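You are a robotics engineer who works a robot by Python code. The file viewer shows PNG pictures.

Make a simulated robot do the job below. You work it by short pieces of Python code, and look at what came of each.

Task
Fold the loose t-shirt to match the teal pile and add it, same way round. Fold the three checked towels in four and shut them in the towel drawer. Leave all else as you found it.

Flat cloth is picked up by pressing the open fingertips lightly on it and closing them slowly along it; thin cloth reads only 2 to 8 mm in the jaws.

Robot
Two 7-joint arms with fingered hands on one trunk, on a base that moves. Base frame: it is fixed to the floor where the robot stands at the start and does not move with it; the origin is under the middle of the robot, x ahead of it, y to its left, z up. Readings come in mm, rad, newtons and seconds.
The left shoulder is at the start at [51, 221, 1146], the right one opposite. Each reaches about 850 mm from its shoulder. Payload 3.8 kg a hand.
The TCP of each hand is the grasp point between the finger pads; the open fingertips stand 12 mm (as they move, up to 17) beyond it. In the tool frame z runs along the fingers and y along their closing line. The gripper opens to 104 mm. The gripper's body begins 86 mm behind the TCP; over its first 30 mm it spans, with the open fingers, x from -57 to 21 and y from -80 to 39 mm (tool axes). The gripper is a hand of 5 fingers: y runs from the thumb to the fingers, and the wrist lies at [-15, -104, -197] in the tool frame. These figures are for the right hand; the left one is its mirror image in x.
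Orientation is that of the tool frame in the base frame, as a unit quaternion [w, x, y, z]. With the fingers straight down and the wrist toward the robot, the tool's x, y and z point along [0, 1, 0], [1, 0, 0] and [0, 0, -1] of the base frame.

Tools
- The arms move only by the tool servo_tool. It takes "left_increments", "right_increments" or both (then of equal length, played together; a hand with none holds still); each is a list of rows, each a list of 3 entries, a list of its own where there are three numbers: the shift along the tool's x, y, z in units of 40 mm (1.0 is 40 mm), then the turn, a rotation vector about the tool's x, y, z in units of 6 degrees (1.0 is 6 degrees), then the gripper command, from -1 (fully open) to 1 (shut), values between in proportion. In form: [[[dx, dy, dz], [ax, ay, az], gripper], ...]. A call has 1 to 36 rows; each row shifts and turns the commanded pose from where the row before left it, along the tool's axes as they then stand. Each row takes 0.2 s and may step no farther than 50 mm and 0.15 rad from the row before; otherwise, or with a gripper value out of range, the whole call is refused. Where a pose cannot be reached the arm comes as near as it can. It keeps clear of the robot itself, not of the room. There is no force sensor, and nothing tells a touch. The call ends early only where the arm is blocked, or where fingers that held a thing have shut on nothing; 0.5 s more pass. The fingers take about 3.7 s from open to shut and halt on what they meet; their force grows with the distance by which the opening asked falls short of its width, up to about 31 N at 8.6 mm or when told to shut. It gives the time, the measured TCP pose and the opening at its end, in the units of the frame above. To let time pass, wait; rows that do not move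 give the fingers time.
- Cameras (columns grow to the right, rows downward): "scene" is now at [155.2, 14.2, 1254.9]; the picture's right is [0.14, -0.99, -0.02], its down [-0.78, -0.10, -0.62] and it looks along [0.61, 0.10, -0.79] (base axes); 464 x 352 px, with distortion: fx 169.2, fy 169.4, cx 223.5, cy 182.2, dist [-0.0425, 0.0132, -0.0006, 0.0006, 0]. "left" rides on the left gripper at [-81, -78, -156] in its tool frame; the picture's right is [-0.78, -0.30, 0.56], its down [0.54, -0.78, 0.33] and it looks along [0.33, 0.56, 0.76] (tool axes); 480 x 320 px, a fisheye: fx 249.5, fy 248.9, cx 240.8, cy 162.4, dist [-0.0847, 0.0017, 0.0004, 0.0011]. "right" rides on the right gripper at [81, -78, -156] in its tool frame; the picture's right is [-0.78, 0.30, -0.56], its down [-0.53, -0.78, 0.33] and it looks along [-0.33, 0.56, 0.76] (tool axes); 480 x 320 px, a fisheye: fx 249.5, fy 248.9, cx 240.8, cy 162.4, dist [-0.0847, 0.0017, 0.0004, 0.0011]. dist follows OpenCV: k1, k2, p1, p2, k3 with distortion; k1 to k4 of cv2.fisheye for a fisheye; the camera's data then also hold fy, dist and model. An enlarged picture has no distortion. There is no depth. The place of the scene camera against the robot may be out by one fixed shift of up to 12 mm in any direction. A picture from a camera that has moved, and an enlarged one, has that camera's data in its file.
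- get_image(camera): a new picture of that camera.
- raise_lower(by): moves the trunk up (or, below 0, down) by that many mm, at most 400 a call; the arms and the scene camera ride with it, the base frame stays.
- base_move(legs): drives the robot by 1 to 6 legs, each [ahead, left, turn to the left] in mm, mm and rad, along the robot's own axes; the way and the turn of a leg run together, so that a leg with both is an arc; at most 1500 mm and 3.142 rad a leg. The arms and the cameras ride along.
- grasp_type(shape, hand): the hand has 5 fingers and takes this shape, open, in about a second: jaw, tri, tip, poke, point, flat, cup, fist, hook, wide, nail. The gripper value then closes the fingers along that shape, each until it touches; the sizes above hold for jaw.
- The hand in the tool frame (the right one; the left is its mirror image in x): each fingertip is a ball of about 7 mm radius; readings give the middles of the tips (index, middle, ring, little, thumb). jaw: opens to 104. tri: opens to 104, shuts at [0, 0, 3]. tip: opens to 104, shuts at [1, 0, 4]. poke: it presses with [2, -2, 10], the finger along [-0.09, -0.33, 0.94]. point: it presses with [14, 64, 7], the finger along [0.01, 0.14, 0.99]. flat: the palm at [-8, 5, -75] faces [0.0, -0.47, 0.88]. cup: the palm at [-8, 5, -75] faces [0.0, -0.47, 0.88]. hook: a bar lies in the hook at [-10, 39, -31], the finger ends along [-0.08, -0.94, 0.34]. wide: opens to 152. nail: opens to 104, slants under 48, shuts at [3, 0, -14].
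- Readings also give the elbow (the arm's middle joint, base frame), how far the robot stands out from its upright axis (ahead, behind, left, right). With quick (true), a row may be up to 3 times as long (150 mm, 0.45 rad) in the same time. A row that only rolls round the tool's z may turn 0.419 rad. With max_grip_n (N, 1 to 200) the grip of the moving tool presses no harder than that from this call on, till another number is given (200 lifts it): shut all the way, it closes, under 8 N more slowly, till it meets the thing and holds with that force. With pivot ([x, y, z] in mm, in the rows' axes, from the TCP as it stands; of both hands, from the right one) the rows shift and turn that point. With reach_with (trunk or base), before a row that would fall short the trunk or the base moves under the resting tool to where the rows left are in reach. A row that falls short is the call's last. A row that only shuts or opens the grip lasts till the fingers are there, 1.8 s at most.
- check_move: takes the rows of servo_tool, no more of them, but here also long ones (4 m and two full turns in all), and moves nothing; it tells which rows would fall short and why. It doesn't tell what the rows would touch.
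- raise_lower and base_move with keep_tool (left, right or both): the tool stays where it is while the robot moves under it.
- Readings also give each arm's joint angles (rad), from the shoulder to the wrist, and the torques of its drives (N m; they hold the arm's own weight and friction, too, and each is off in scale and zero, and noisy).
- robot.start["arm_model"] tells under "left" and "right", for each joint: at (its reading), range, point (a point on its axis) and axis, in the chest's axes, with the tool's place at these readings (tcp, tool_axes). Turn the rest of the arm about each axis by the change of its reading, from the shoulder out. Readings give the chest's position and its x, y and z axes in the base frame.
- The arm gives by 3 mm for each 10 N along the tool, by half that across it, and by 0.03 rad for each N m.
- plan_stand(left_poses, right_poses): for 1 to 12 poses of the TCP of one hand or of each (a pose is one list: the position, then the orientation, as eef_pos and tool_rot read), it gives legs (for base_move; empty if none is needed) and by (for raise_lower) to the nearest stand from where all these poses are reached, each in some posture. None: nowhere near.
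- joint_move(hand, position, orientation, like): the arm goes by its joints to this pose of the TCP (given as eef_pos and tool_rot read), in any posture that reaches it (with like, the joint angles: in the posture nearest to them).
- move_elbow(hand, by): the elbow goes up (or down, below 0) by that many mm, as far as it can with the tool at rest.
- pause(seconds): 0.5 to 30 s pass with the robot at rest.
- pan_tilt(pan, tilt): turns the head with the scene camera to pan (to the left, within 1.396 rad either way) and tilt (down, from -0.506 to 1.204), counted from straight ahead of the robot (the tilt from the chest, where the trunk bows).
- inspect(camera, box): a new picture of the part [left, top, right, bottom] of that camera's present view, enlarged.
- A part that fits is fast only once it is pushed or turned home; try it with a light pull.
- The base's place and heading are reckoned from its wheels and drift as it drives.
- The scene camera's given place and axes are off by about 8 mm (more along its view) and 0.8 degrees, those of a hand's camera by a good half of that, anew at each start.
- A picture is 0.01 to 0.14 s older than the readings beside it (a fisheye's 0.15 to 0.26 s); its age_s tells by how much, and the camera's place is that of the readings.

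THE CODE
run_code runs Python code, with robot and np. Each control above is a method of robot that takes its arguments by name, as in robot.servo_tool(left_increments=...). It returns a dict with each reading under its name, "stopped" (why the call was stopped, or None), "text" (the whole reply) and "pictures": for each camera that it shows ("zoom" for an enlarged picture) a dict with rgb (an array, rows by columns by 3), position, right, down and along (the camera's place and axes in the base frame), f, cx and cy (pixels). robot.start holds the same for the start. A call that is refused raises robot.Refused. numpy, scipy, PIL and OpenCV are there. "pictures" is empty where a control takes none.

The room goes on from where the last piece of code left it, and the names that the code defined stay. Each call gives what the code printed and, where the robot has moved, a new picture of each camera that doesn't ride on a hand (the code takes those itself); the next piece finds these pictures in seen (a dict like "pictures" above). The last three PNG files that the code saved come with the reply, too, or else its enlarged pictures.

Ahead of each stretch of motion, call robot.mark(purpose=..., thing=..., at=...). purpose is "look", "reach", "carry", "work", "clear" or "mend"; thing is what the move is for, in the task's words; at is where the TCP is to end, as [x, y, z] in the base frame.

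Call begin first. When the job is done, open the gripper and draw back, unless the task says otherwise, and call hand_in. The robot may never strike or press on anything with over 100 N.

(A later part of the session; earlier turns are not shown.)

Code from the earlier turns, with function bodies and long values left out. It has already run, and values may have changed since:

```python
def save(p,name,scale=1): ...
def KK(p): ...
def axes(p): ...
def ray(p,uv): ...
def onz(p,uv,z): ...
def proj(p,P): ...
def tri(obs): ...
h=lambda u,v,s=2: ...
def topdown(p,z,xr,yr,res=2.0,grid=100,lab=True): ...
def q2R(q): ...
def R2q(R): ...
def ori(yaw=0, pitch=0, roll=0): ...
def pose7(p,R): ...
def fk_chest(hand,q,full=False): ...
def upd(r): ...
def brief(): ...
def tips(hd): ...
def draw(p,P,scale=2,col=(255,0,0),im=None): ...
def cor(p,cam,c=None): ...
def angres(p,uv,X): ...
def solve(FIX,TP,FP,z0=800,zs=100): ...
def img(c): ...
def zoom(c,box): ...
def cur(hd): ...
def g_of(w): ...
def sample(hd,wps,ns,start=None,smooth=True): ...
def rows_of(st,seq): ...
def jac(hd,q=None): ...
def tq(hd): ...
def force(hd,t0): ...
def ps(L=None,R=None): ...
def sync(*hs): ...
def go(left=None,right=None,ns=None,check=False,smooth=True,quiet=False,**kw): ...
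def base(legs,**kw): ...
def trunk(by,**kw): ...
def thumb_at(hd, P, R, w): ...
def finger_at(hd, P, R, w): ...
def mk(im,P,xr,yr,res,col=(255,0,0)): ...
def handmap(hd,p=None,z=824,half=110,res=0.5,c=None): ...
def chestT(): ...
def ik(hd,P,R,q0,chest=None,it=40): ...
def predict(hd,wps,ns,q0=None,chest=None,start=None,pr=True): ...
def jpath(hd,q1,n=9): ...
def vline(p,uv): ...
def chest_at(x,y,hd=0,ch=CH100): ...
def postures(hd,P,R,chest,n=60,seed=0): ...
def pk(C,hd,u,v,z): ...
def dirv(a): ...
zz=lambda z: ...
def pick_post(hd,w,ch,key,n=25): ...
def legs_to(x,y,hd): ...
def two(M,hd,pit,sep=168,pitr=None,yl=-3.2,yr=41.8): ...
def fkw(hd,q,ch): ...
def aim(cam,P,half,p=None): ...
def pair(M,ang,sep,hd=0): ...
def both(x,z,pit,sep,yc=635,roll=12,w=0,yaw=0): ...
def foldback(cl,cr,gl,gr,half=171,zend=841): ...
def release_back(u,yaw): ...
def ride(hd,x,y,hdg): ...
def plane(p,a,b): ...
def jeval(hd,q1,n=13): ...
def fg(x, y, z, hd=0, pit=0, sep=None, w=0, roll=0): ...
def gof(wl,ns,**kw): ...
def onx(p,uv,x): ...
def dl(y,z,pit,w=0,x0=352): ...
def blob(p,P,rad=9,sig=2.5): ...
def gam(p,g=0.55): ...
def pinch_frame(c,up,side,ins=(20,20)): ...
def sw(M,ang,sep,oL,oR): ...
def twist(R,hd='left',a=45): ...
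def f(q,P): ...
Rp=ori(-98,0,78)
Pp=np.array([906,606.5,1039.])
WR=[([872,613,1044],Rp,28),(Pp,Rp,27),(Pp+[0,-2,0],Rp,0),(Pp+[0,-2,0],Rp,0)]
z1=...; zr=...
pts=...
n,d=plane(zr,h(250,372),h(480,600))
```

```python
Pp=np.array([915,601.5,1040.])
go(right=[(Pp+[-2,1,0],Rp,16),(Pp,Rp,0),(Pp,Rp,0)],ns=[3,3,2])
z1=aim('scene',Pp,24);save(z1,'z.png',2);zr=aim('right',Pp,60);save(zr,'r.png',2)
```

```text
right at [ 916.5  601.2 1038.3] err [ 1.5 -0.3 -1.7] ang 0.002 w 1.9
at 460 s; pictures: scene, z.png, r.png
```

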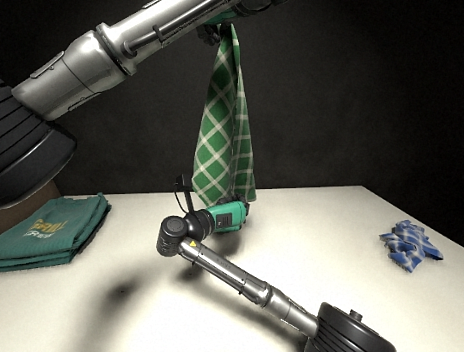

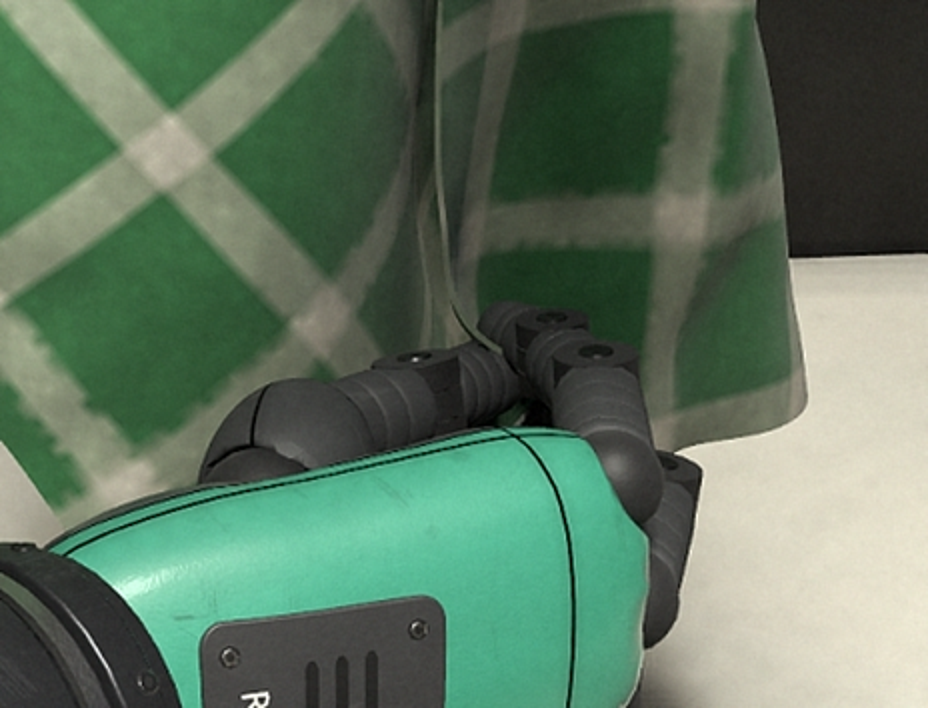

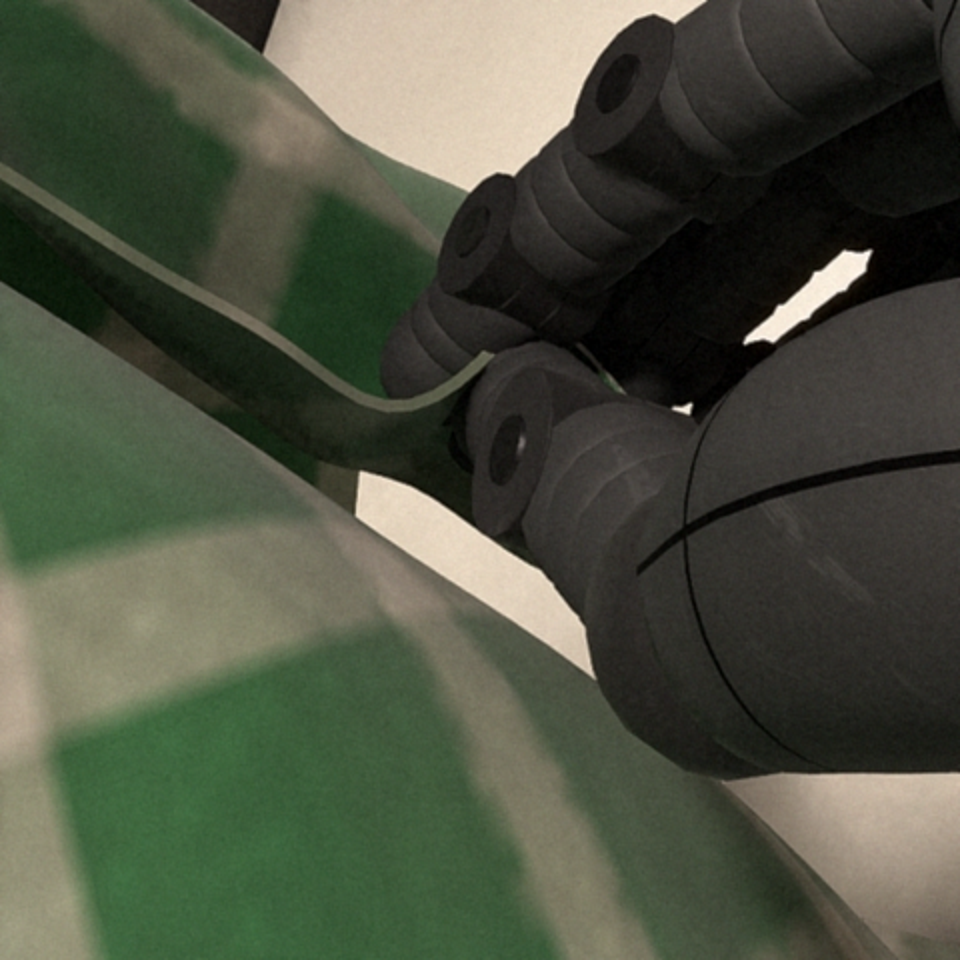

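```python
for k,(a,b) in {'edge in pinch':((495,348),(487,355)),'edge turn':((456,305),(390,405)),'edge up':((438,160),(150,262))}.items():
    r=tri([(z1,h(*a)),(zr,h(*b))]);P,R=cur('right');print(k,r,(R.T@(r[0]-P)).round(1))
print(np.linalg.norm(cur('left')[0]-cur('right')[0]))
def sw2(M,ang,sep,oL,oR,hd=0):
    a=pair(M,ang,sep,hd);return (a[0],ori(*oL),0),(a[1],ori(*oR),0)
wl=[sw2([915,615,1236],74,398,(40,32,-48),(-55,0,74)),sw2([870,622,1230],48,402,(8,32,-24),(-18,4,55)),sw2([830,630,1215],22,406,(0,26,-14),(-5,12,30)),sw2([810,635,1200],0,412,(0,20,-12),(0,20,10))]
ns=[8,7,5,5]
predict('left',[w[0] for w in wl],ns);predict('right',[w[1] for w in wl],ns);print(gof(wl,ns,check=True))
```

```text
edge in pinch (array([ 909.294,  596.773, 1046.086]), [0.6, 0.6]) [ 6.3  5.4 -8. ]
edge turn (array([ 916.176,  604.163, 1051.538]), [0.4, 0.4]) [12.8 -2.9 -3.5]
edge up (array([ 914.622,  608.664, 1084.498]), [0.1, 0.1]) [ 44.6  -7.  -12.4]
397.24448391387403
left [ 915.  670. 1427.] e 0 0.00 elb [ 632.  938. 1266.] wr [ 697.  692. 1475.] [ 2.08  0.36 -1.02  1.54  0.58 -1.58  1.6 ]
left [ 870.  756. 1379.] e 0 0.00 elb [ 598. 1032. 1229.] wr [ 678.  824. 1472.] [ 1.97  0.71 -0.86  1.75  1.02 -1.49  1.06]
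left [ 830.  818. 1291.] e 0 0.00 elb [ 547. 1093. 1186.] wr [ 654.  881. 1414.] [ 1.8   1.   -0.8   2.    1.21 -1.49  0.93]
left [ 810.  841. 1200.] e 0 0.00 elb [ 497. 1125. 1159.] wr [ 647.  897. 1343.] [ 1.62  1.22 -0.8   2.2   1.25 -1.4   0.97]
right [ 915.  560. 1045.] e 0 0.00 elb [543. 273. 956.] wr [ 696.  535. 1085.] [ 0.78  0.59 -0.82  2.15 -0.22 -1.33  2.43]
right [ 870.  488. 1081.] e 0 0.00 elb [ 475.  148. 1087.] wr [ 712.  360. 1174.] [ 0.96  1.23 -0.68  2.17  1.03 -0.78  1.59]
right [ 830.  442. 1139.] e 0 0.00 elb [ 474.  141. 1124.] wr [ 685.  342. 1277.] [ 1.23  1.28 -0.62  2.17  1.33 -1.14  1.07]
right [ 810.  429. 1200.] e 0 0.00 elb [ 512.  157. 1143.] wr [ 646.  380. 1344.] [ 1.49  1.15 -0.65  2.2   1.19 -1.5   0.93]
max step 25 mm 0.102 rad; every row is in reach
True
at 460 s; pictures: scene
```

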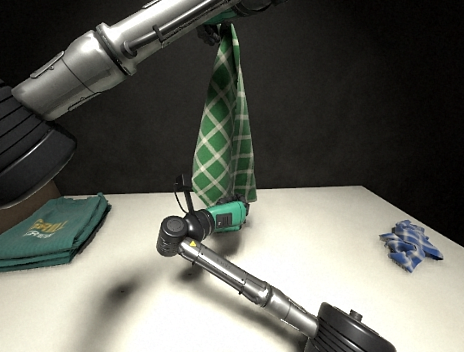

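```python
robot.mark(purpose='work',thing='green checked towel (spread it)',at=[810,429,1200])
gof(wl,ns)
robot.pause(seconds=0.6)
zs=aim('scene',[810,635,1070],125);save(zs,'z.png',2)
save(np.hstack([aim('left',cur('left')[0],70)['rgb'],aim('right',cur('right')[0],70)['rgb']]),'h.png',1);brief()
```

```text
left at [ 810.4  841.1 1200.6] err [0.4 0.1 0.6] ang 0.007 w 1.9
right at [ 811.5  428.8 1198.9] err [ 1.5 -0.2 -1.1] ang 0.007 w 0.2
left [ 810.4  841.1 1200.6] ypr [ -0.   19.7 -12.2] w 1.9 elb [498.9, 1124.9, 1158.1] q [1.623, 1.213, -0.798, 2.19, 1.26, -1.407, 0.965]
right [ 811.5  428.8 1198.9] ypr [ 0.2 19.7  9.8] w 0.2 elb [518.0, 161.1, 1136.1] q [1.456, 1.119, -0.6, 2.187, 1.18, -1.525, 0.909]
t 466.2 base [325.0, 638.4, 0.001] chest [335.5, 637.6, 1153.2] [0.9902, -0.0008, -0.1398] trunk [-227.0, 230.0] out [530.0, 350.0, 560.0, 550.0]
at 467 s; pictures: scene, z.png, h.png
```

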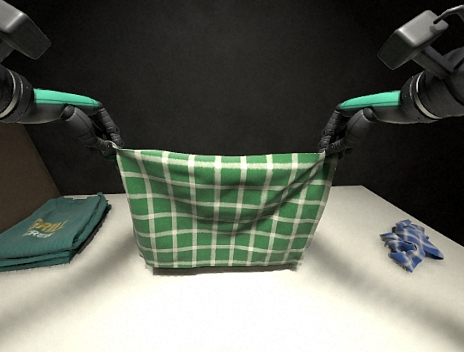

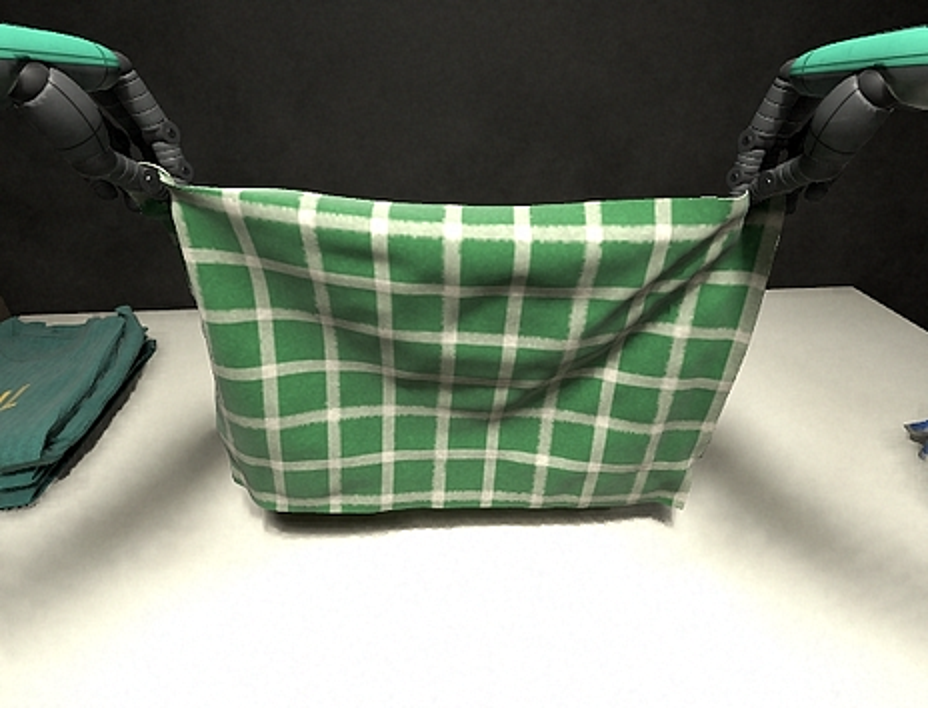

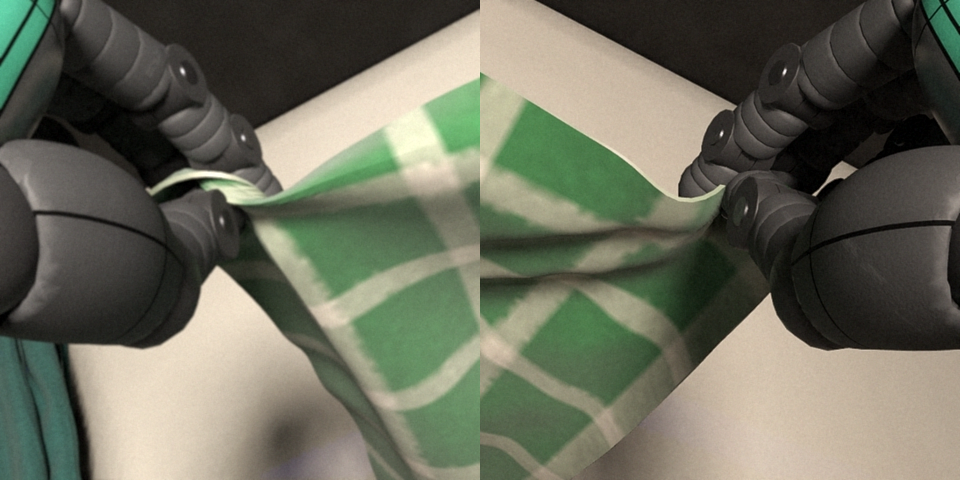

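```python
def bo(x,z,pit,sep=420,yc=635,yl=14,yr=0,rl=-3,rr=10,dz=6):
    return ([x,yc+sep/2,z],ori(yl,pit,rl),0),([x,yc-sep/2,z+dz],ori(yr,pit,rr),0)
wl=[bo(735,1175,8),bo(760,1122,8),bo(850,1046,6),bo(945,980,5),bo(1000,972,5)];ns=[4,3,4,4,3]
predict('left',[w[0] for w in wl],ns);predict('right',[w[1] for w in wl],ns)
if gof(wl,ns,check=True):
    robot.mark(purpose='work',thing='green checked towel (first fold)',at=[1000,425,978])
    gof(wl,ns)
    upd(robot.pan_tilt(pan=0.0,tilt=0.65))
    z=aim('scene',[880,635,850],85);save(z,'z.png',2);td=topdown(z,824,(720,1080),(300,960),res=0.7,grid=50); save(td,'td.png')
    save(np.hstack([aim('left',cur('left')[0],110)['rgb'],aim('right',cur('right')[0],110)['rgb']]),'h.png',1)
```

```text
left [ 735.  845. 1175.] e 0 0.00 elb [ 530. 1106. 1178.] wr [ 602.  838. 1355.] [ 1.78  1.08 -0.86  2.3   1.31 -1.93  1.27]
left [ 760.  845. 1122.] e 0 0.00 elb [ 520. 1114. 1157.] wr [ 627.  838. 1302.] [ 1.66  1.14 -0.94  2.35  1.18 -1.8   1.28]
left [ 850.  845. 1046.] e 0 0.00 elb [ 545. 1097. 1128.] wr [ 723.  839. 1230.] [ 1.52  1.04 -1.1   2.11  0.94 -1.58  1.2 ]
left [945. 845. 980.] e 0 0.00 elb [ 584. 1060. 1104.] wr [ 821.  840. 1166.] [ 1.45  0.85 -1.19  1.73  0.81 -1.38  1.09]
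left [1000.  845.  972.] e 0 0.00 elb [ 611. 1027. 1104.] wr [ 876.  840. 1158.] [ 1.48  0.71 -1.21  1.46  0.8  -1.29  0.99]
right [ 735.  425. 1181.] e 0 0.00 elb [ 495.  149. 1145.] wr [ 605.  376. 1356.] [ 1.47  1.21 -0.52  2.28  1.45 -1.7   1.  ]
right [ 760.  425. 1128.] e 0 0.00 elb [ 475.  141. 1132.] wr [ 630.  376. 1303.] [ 1.31  1.28 -0.57  2.33  1.34 -1.52  0.99]
right [ 850.  425. 1052.] e 0 0.00 elb [ 514.  163. 1096.] wr [ 726.  376. 1232.] [ 1.21  1.11 -0.74  2.09  1.1  -1.38  0.88]
right [945. 425. 986.] e 0 0.00 elb [ 561.  205. 1067.] wr [ 824.  376. 1168.] [ 1.21  0.88 -0.86  1.71  0.96 -1.23  0.72]
right [1000.  425.  978.] e 0 0.00 elb [ 594.  239. 1068.] wr [ 879.  376. 1160.] [ 1.28  0.73 -0.89  1.44  0.95 -1.18  0.6 ]
max step 32 mm 0.096 rad; every row is in reach
left at [1000.5  844.8  972.5] err [ 0.5 -0.2  0.5] ang 0.004 w 1.7
right at [1001.5  424.9  976.7] err [ 1.5 -0.1 -1.3] ang 0.005 w 0.2
at 473 s; pictures: scene, z.png, td.png, h.png
```

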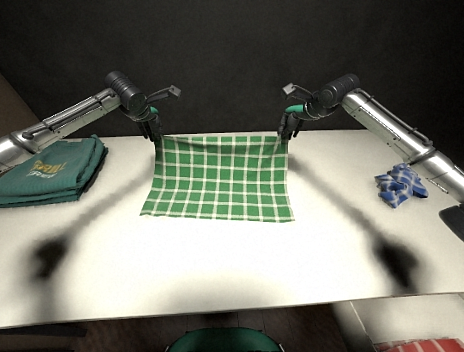

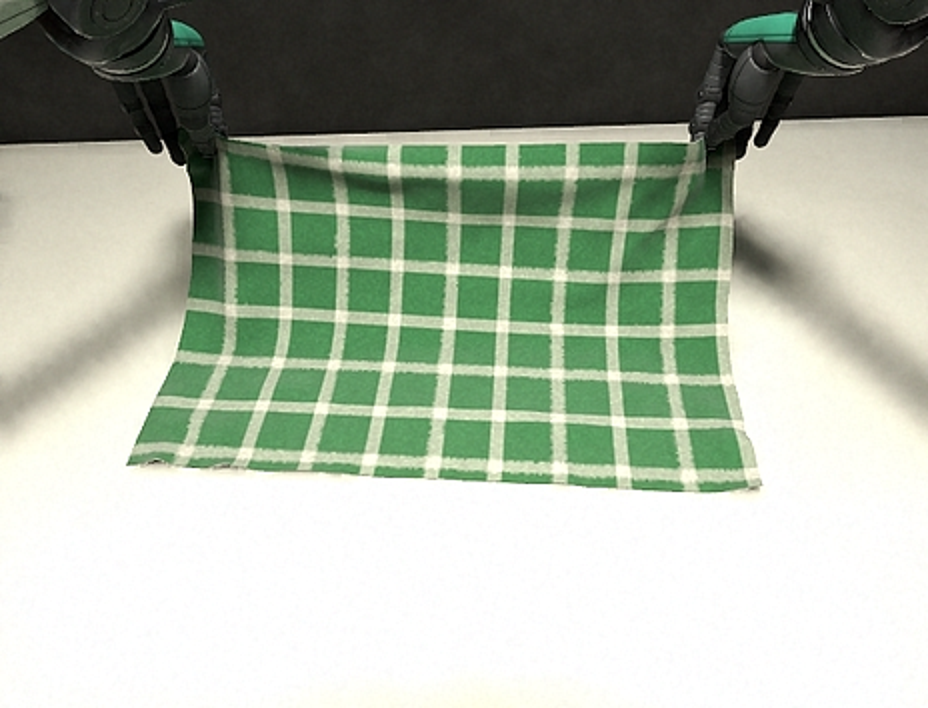

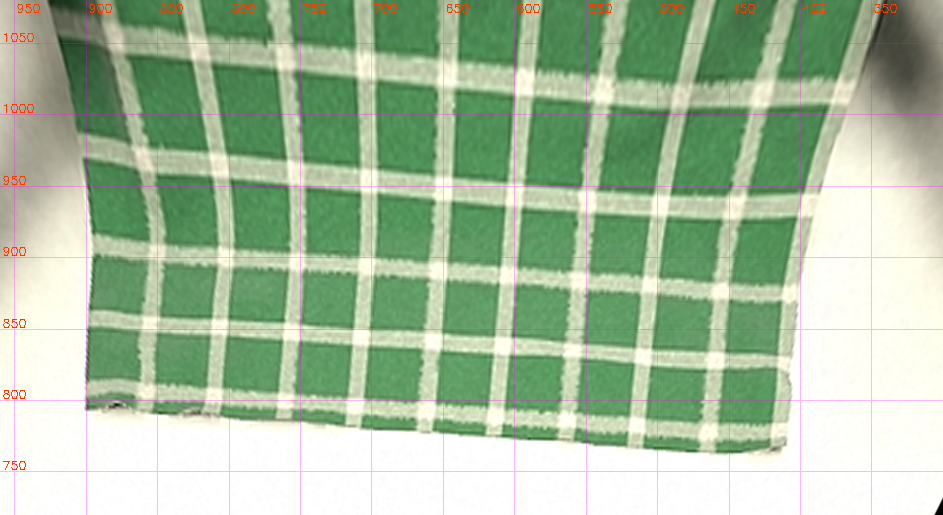

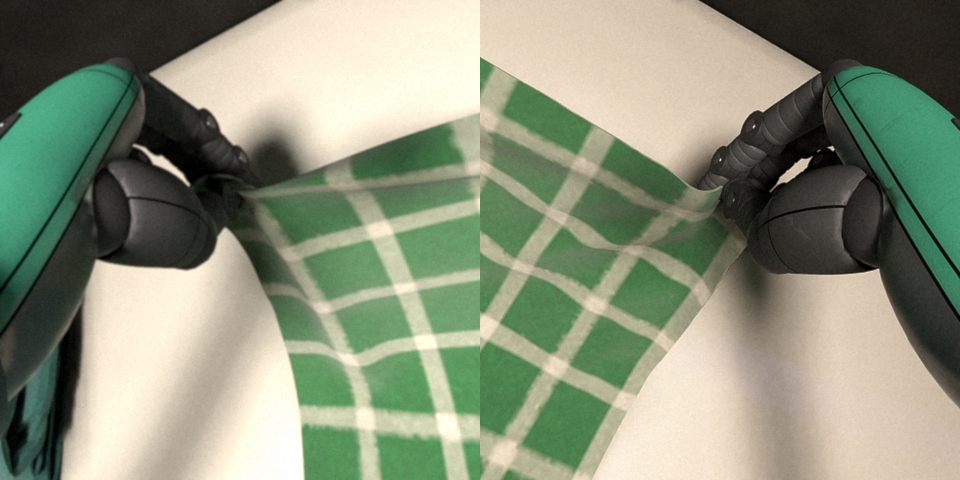

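```python
Lw,Rw,u,yaw=foldback((793,900),(763,411),(30,19),(38,6),half=170)
Lw=[(p,ori(yaw+dy,pi,-3),w) for (p,R,w),dy,pi in zip(Lw,(10,8,6,4),(10,15,24,30))]
print(yaw,[w[0].round() for w in Lw],[w[0].round() for w in Rw])
ns=[3,3,6,7]
predict('left',Lw,ns);predict('right',Rw,ns)
if go(left=Lw,right=Rw,ns=ns,check=True):
    robot.mark(purpose='work',thing='green checked towel (first fold)',at=Rw[-1][0].round().tolist())
    go(left=Lw,right=Rw,ns=ns)
    z=aim('scene',[870,650,825],80);save(z,'z.png',2);td=topdown(z,826,(700,1060),(320,980),res=0.7,grid=50); save(td,'td.png')
    save(np.hstack([aim('left',cur('left')[0],100)['rgb'],aim('right',cur('right')[0],100)['rgb']]),'h.png',2)
```

```text
-3.510678430267298 [array([983., 858., 965.]), array([946., 861., 965.]), array([867., 865., 916.]), array([812., 869., 841.])] [array([957., 437., 978.]), array([920., 439., 978.]), array([834., 445., 924.]), array([773., 448., 841.])]
left [983. 858. 965.] e 0 0.00 elb [ 581. 1062. 1100.] wr [ 844.  868. 1140.] [ 1.43  0.86 -1.23  1.63  0.79 -1.14  0.95]
left [946. 861. 965.] e 0 0.00 elb [ 547. 1091. 1099.] wr [ 793.  874. 1128.] [ 1.37  1.01 -1.23  1.86  0.69 -1.09  1.05]
left [867. 865. 916.] e 0 0.00 elb [ 476. 1129. 1095.] wr [ 691.  883. 1053.] [ 1.15  1.27 -1.29  2.22  0.26 -0.97  1.39]
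left [812. 869. 841.] e 0 0.00 elb [ 442. 1137. 1085.] wr [623. 892. 959.] [ 0.9   1.35 -1.4   2.28 -0.31 -0.91  1.76]
right [957. 437. 978.] e 0 0.00 elb [ 562.  209. 1060.] wr [ 818.  397. 1149.] [ 1.18  0.86 -0.89  1.75  0.8  -1.17  0.85]
right [920. 439. 978.] e 0 0.00 elb [ 534.  187. 1059.] wr [ 767.  406. 1138.] [ 1.1   0.98 -0.89  1.97  0.68 -1.17  0.99]
right [834. 445. 924.] e 0 0.00 elb [ 466.  152. 1060.] wr [ 657.  420. 1059.] [ 0.81  1.21 -0.94  2.35  0.22 -1.09  1.35]
right [773. 448. 841.] e 0 0.00 elb [ 432.  150. 1039.] wr [584. 431. 958.] [ 0.52  1.23 -1.1   2.4  -0.38 -1.11  1.65]
max step 19 mm 0.052 rad; every row is in reach
left at [812.6 867.8 840.8] err [ 0.5 -1.  -0.2] ang 0.003 w 1.7
right at [774.7 447.4 840.4] err [ 1.4 -1.  -0.6] ang 0.006 w 0.2
at 477 s; pictures: scene, z.png, td.png, h.png
```

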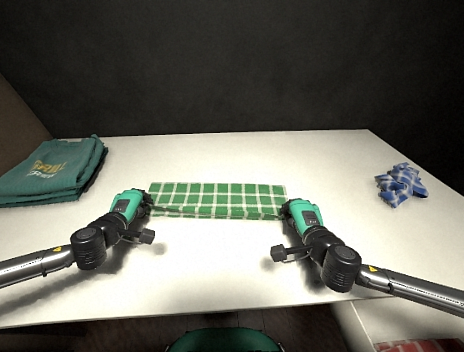

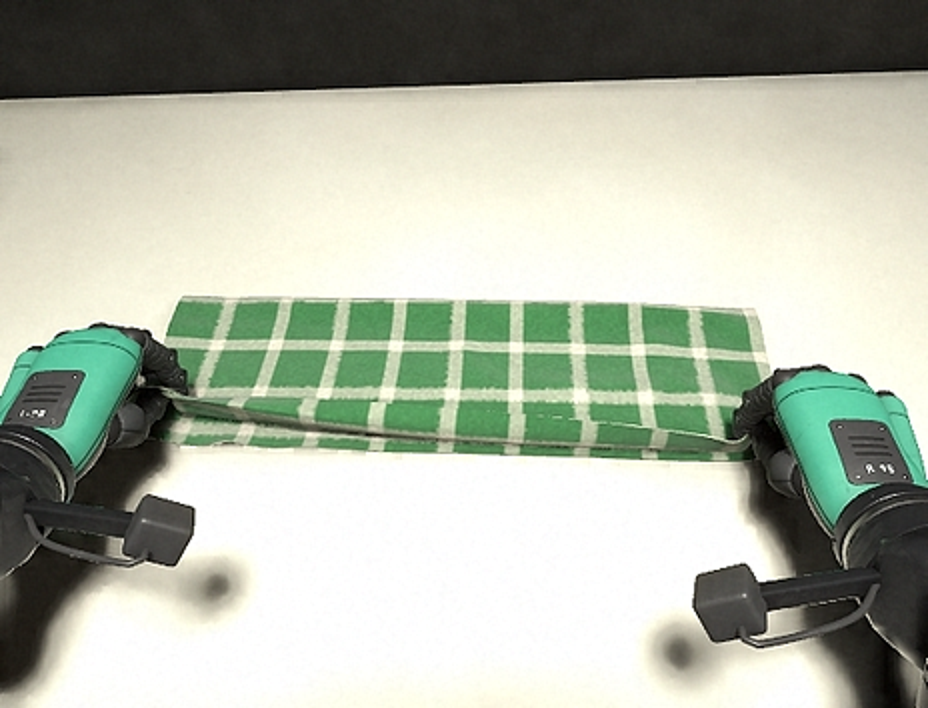

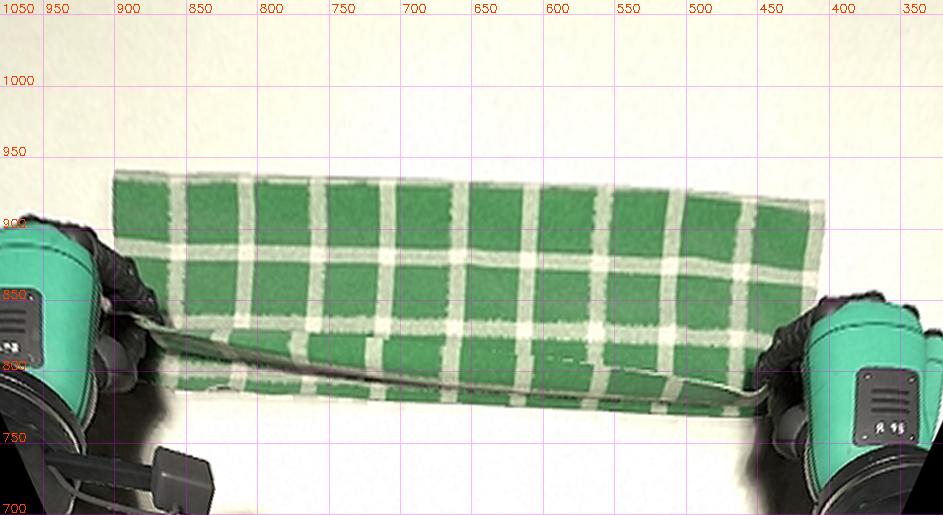

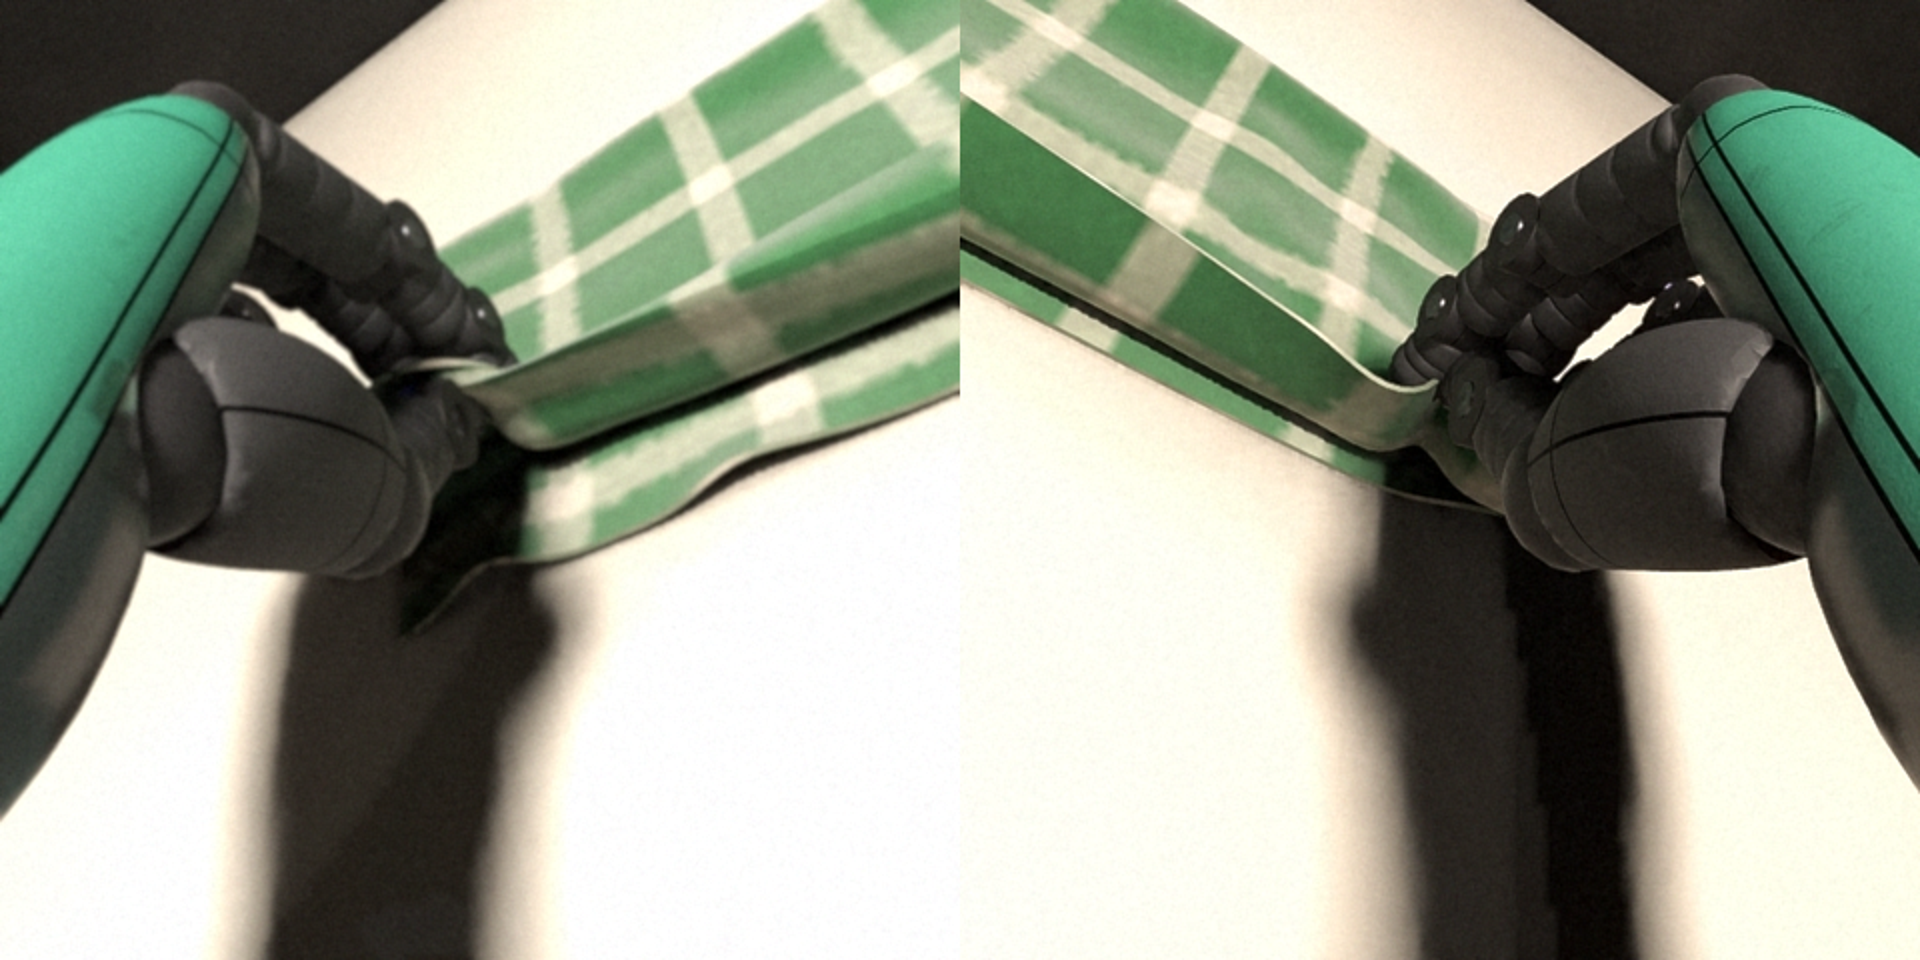

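```python
def refold(cl,cr,gl,gr,half,low=22):
    cl=np.array([*cl,0.]);cr=np.array([*cr,0.]);v=(cl-cr)/np.linalg.norm(cl-cr);u=np.array([v[1],-v[0],0]);yaw=np.degrees(np.arctan2(u[1],u[0]));out=[]
    for c,g,dy,rl,sg in((cl,gl,7,-3,-1),(cr,gr,0,7,1)):
        o=c+sg*v*g[0];r=half-g[1]
        out.append([(o+u*a+zz(822+b),ori(yaw+dy,pi,rl),0) for a,b,pi in [(g[1]+30,r*0.62,24),(half-40,r*0.92,14),(half+36,r-low+2,8),(half-8,r-low,14),(half-r*0.62,r*0.54,24),(g[1]+2,19,30)]])
    return out[0],out[1],u,yaw
Lw,Rw,u,yaw=refold((792,900),(764,411),(30,19),(38,6),168,low=21)
ns=[3,3,4,4,5,6]
print([w[0].round() for w in Lw],[w[0].round() for w in Rw])
if go(left=Lw,right=Rw,ns=ns,check=True):
    robot.mark(purpose='mend',thing='green checked towel (first fold)',at=Rw[-1][0].round().tolist())
    go(left=Lw,right=Rw,ns=ns)
    z=aim('scene',[870,650,825],80);save(z,'z.png',2);td=topdown(z,826,(700,1060),(320,980),res=0.7,grid=50); save(td,'td.png')
    save(np.hstack([aim('left',cur('left')[0],100)['rgb'],aim('right',cur('right')[0],100)['rgb']]),'h.png',2)
```

```text
[array([839., 867., 914.]), array([918., 863., 959.]), array([994., 858., 952.]), array([950., 861., 950.]), array([866., 866., 902.]), array([811., 869., 841.])] [array([802., 447., 922.]), array([894., 442., 971.]), array([970., 437., 965.]), array([926., 440., 963.]), array([834., 445., 909.]), array([774., 448., 841.])]
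max step 40 mm 0.058 rad; every row is in reach
left at [811.6 867.9 842.1] err [ 0.3 -0.9  1.1] ang 0.006 w 1.7
right at [775.1 447.8 840. ] err [ 0.9 -0.7 -1. ] ang 0.006 w 0.2
at 484 s; pictures: scene, z.png, td.png, h.png
```

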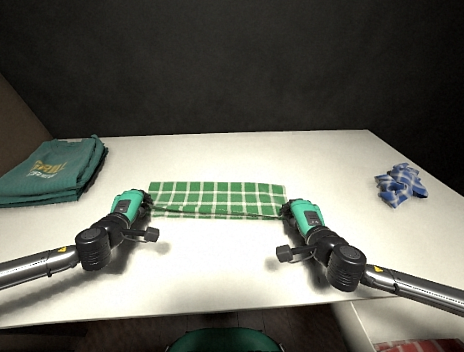

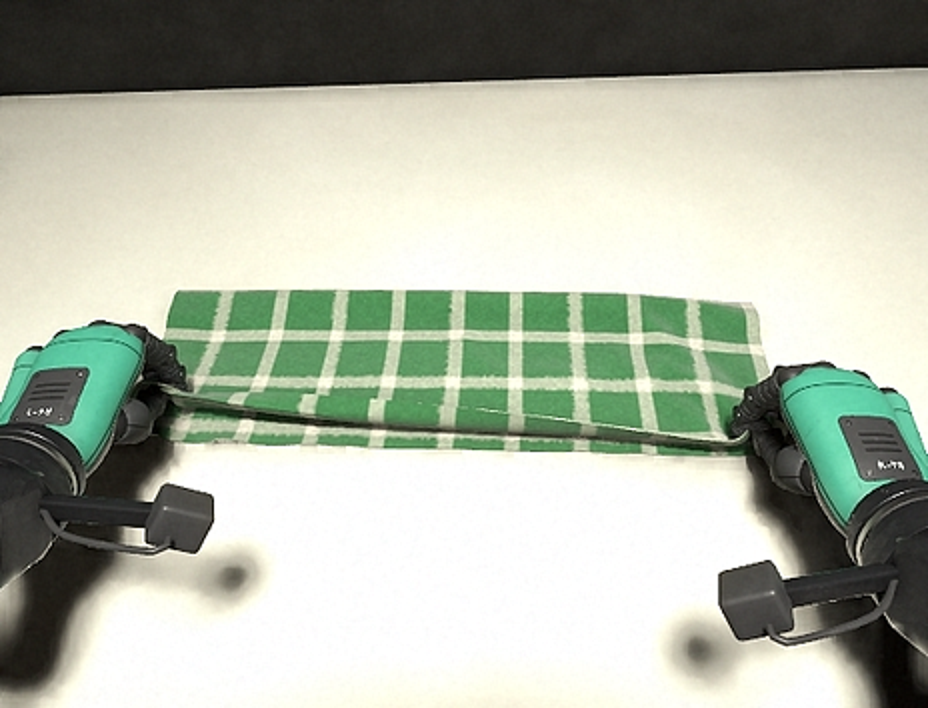

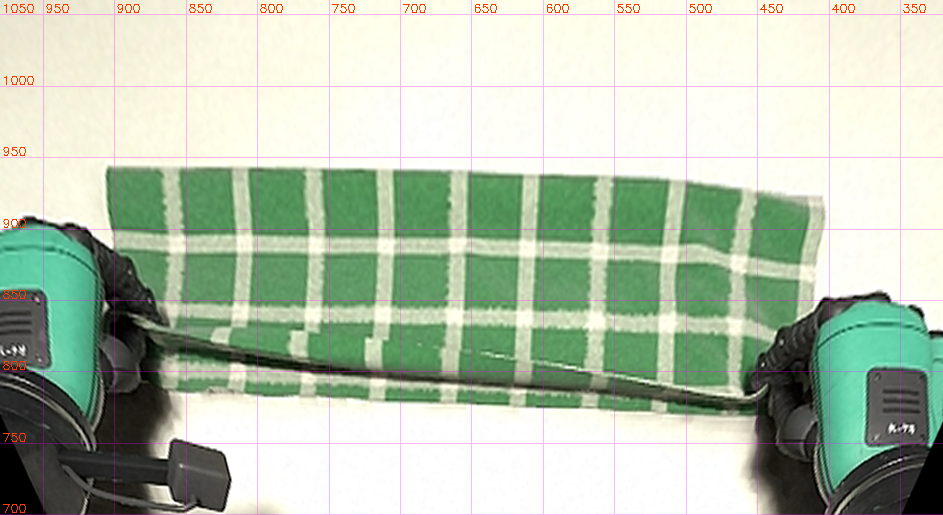

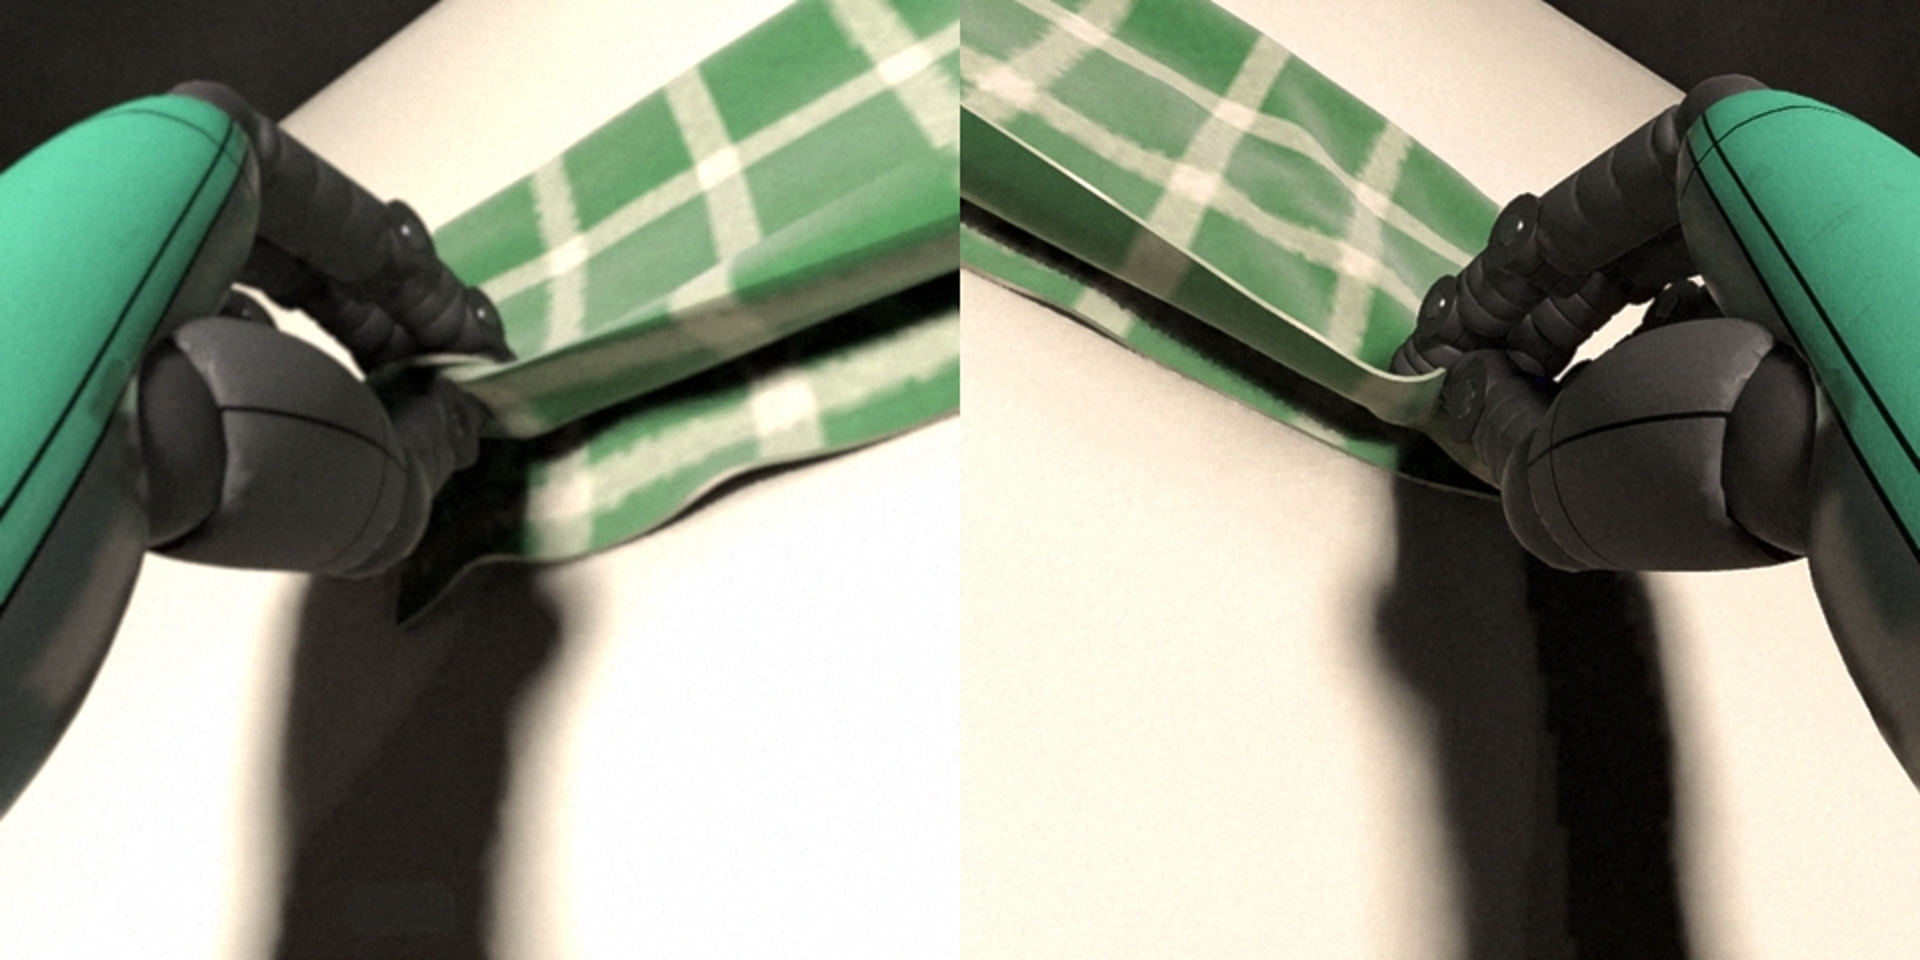

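```python
def foldpath(cl,cr,gl,gr,half,prof,dyl=7,dyr=0,rl=-3,rr=7):
    cl=np.array([*cl,0.]);cr=np.array([*cr,0.]);v=(cl-cr)/np.linalg.norm(cl-cr);u=np.array([v[1],-v[0],0]);yaw=np.degrees(np.arctan2(u[1],u[0]));out=[]
    for c,g,dy,ro,sg in((cl,gl,dyl,rl,-1),(cr,gr,dyr,rr,1)):
        o=c+sg*v*g[0];r=half-g[1]
        out.append([(o+u*(half+a*r)+zz(822+max(19,b*r)),ori(yaw+dy,pi,ro),0) for a,b,pi in prof])
    return out[0],out[1],u,yaw
Lw,Rw,u,yaw=foldpath((792,900),(764,411),(30,19),(38,6),168,[(-0.72,0.58,24),(-0.25,0.88,14),(0.12,0.80,10),(-0.25,0.66,18),(-0.62,0.37,26),(-1.0,0,30)])
ns=[3,3,3,3,4,5]
print([w[0].round() for w in Lw],[w[0].round() for w in Rw])
if go(left=Lw,right=Rw,ns=ns,check=True):
    go(left=Lw,right=Rw,ns=ns)
    z=aim('scene',[870,650,825],80);save(z,'z.png',2);td=topdown(z,826,(700,1060),(320,980),res=0.7,grid=50); save(td,'td.png')
    save(np.hstack([aim('left',cur('left')[0],100)['rgb'],aim('right',cur('right')[0],100)['rgb']]),'h.png',2)
```

```text
[array([851., 867., 908.]), array([921., 863., 953.]), array([976., 859., 941.]), array([921., 863., 920.]), array([866., 866., 877.]), array([809., 869., 841.])] [array([817., 446., 916.]), array([893., 442., 965.]), array([953., 438., 952.]), array([893., 442., 929.]), array([834., 445., 882.]), array([772., 449., 841.])]
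max step 34 mm 0.058 rad; every row is in reach
left at [810.  867.6 842.3] err [ 0.7 -1.4  1.3] ang 0.007 w 1.7
right at [772.5 448.2 839.6] err [ 0.3 -0.4 -1.4] ang 0.004 w 0.2
at 489 s; pictures: scene, z.png, td.png, h.png
```

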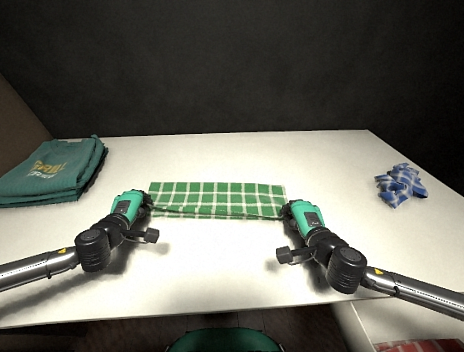

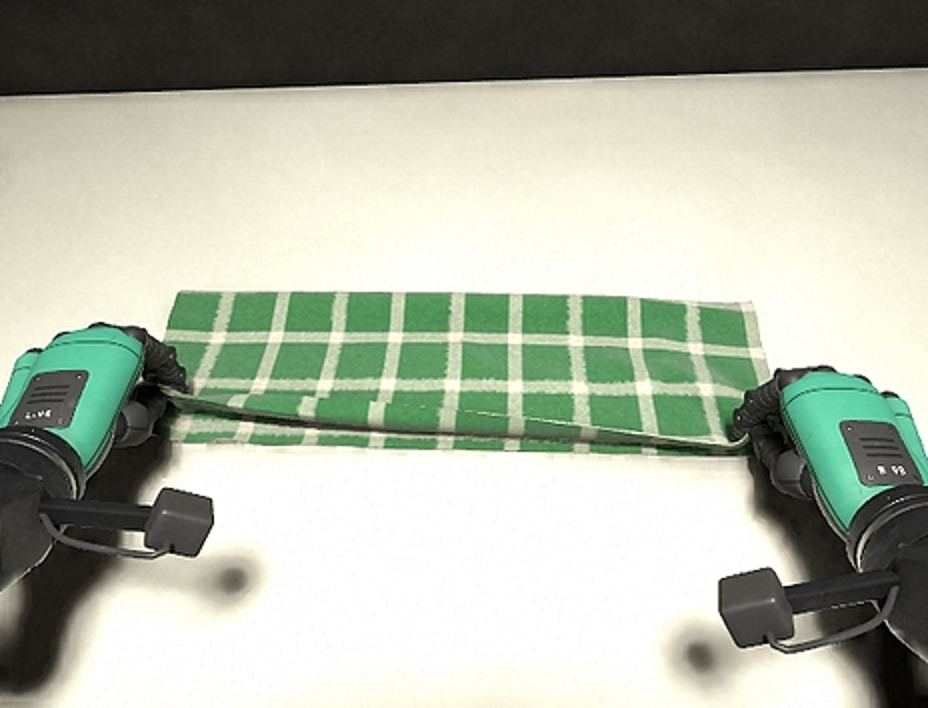

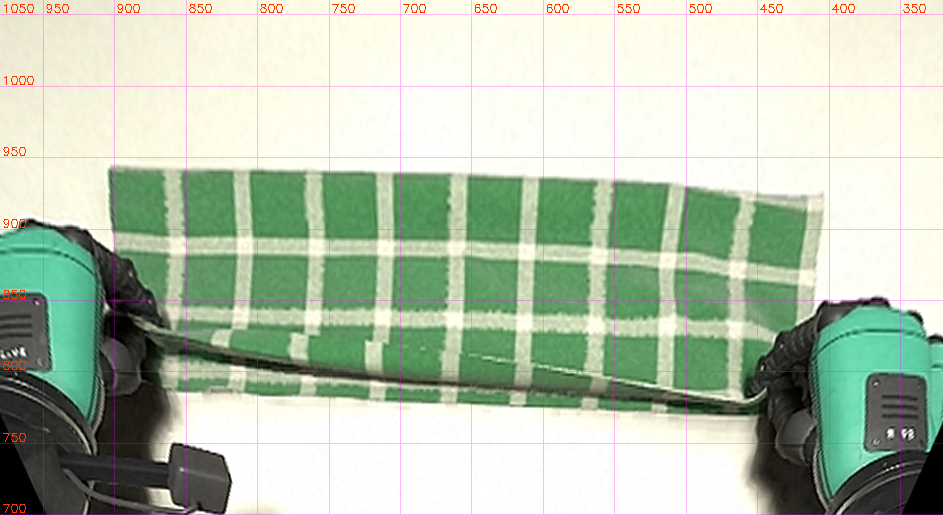

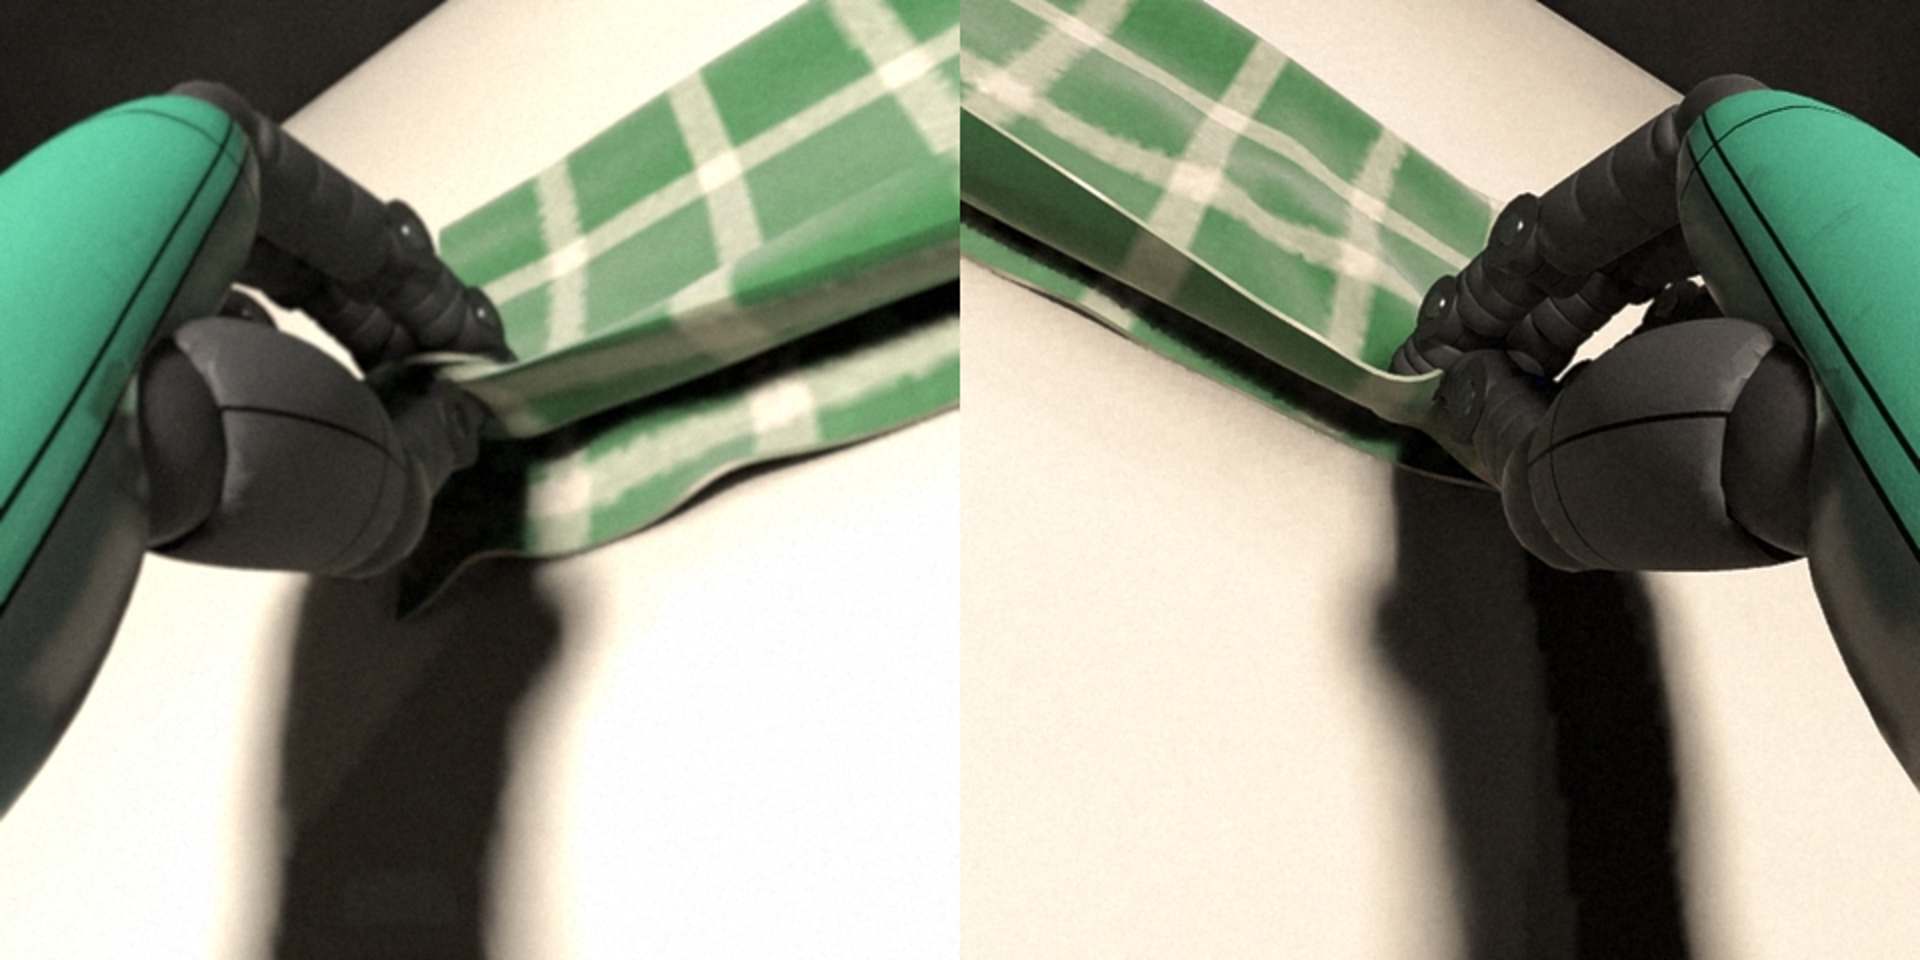

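```python
Lw,Rw,u,yaw=foldpath((792,900),(764,411),(30,42),(38,21),168,[(-0.70,0.68,24),(-0.2,0.98,14),(0.16,0.92,10),(-0.25,0.76,18),(-0.62,0.46,26),(-1.0,0,30)])
ns=[3,3,3,3,3,4]
print([w[0].round() for w in Lw],[w[0].round() for w in Rw])
if go(left=Lw,right=Rw,ns=ns,check=True):
    go(left=Lw,right=Rw,ns=ns)
    z=aim('scene',[870,650,825],80);save(z,'z.png',2);td=topdown(z,826,(700,1060),(320,980),res=0.7,grid=50); save(td,'td.png')
    save(np.hstack([aim('left',cur('left')[0],100)['rgb'],aim('right',cur('right')[0],100)['rgb']]),'h.png',2)
```

```text
[array([870., 865., 908.]), array([933., 862., 945.]), array([978., 859., 938.]), array([927., 862., 918.]), array([880., 865., 880.]), array([832., 868., 841.])] [array([831., 445., 922.]), array([905., 441., 966.]), array([957., 438., 957.]), array([897., 441., 934.]), array([843., 445., 890.]), array([787., 448., 841.])]
max step 36 mm 0.058 rad; every row is in reach
left at [832.7 866.5 842. ] err [ 0.5 -1.1  1. ] ang 0.004 w 1.7
right at [787.9 447.1 839.8] err [ 0.8 -0.6 -1.2] ang 0.003 w 0.2
at 494 s; pictures: scene, z.png, td.png, h.png
```

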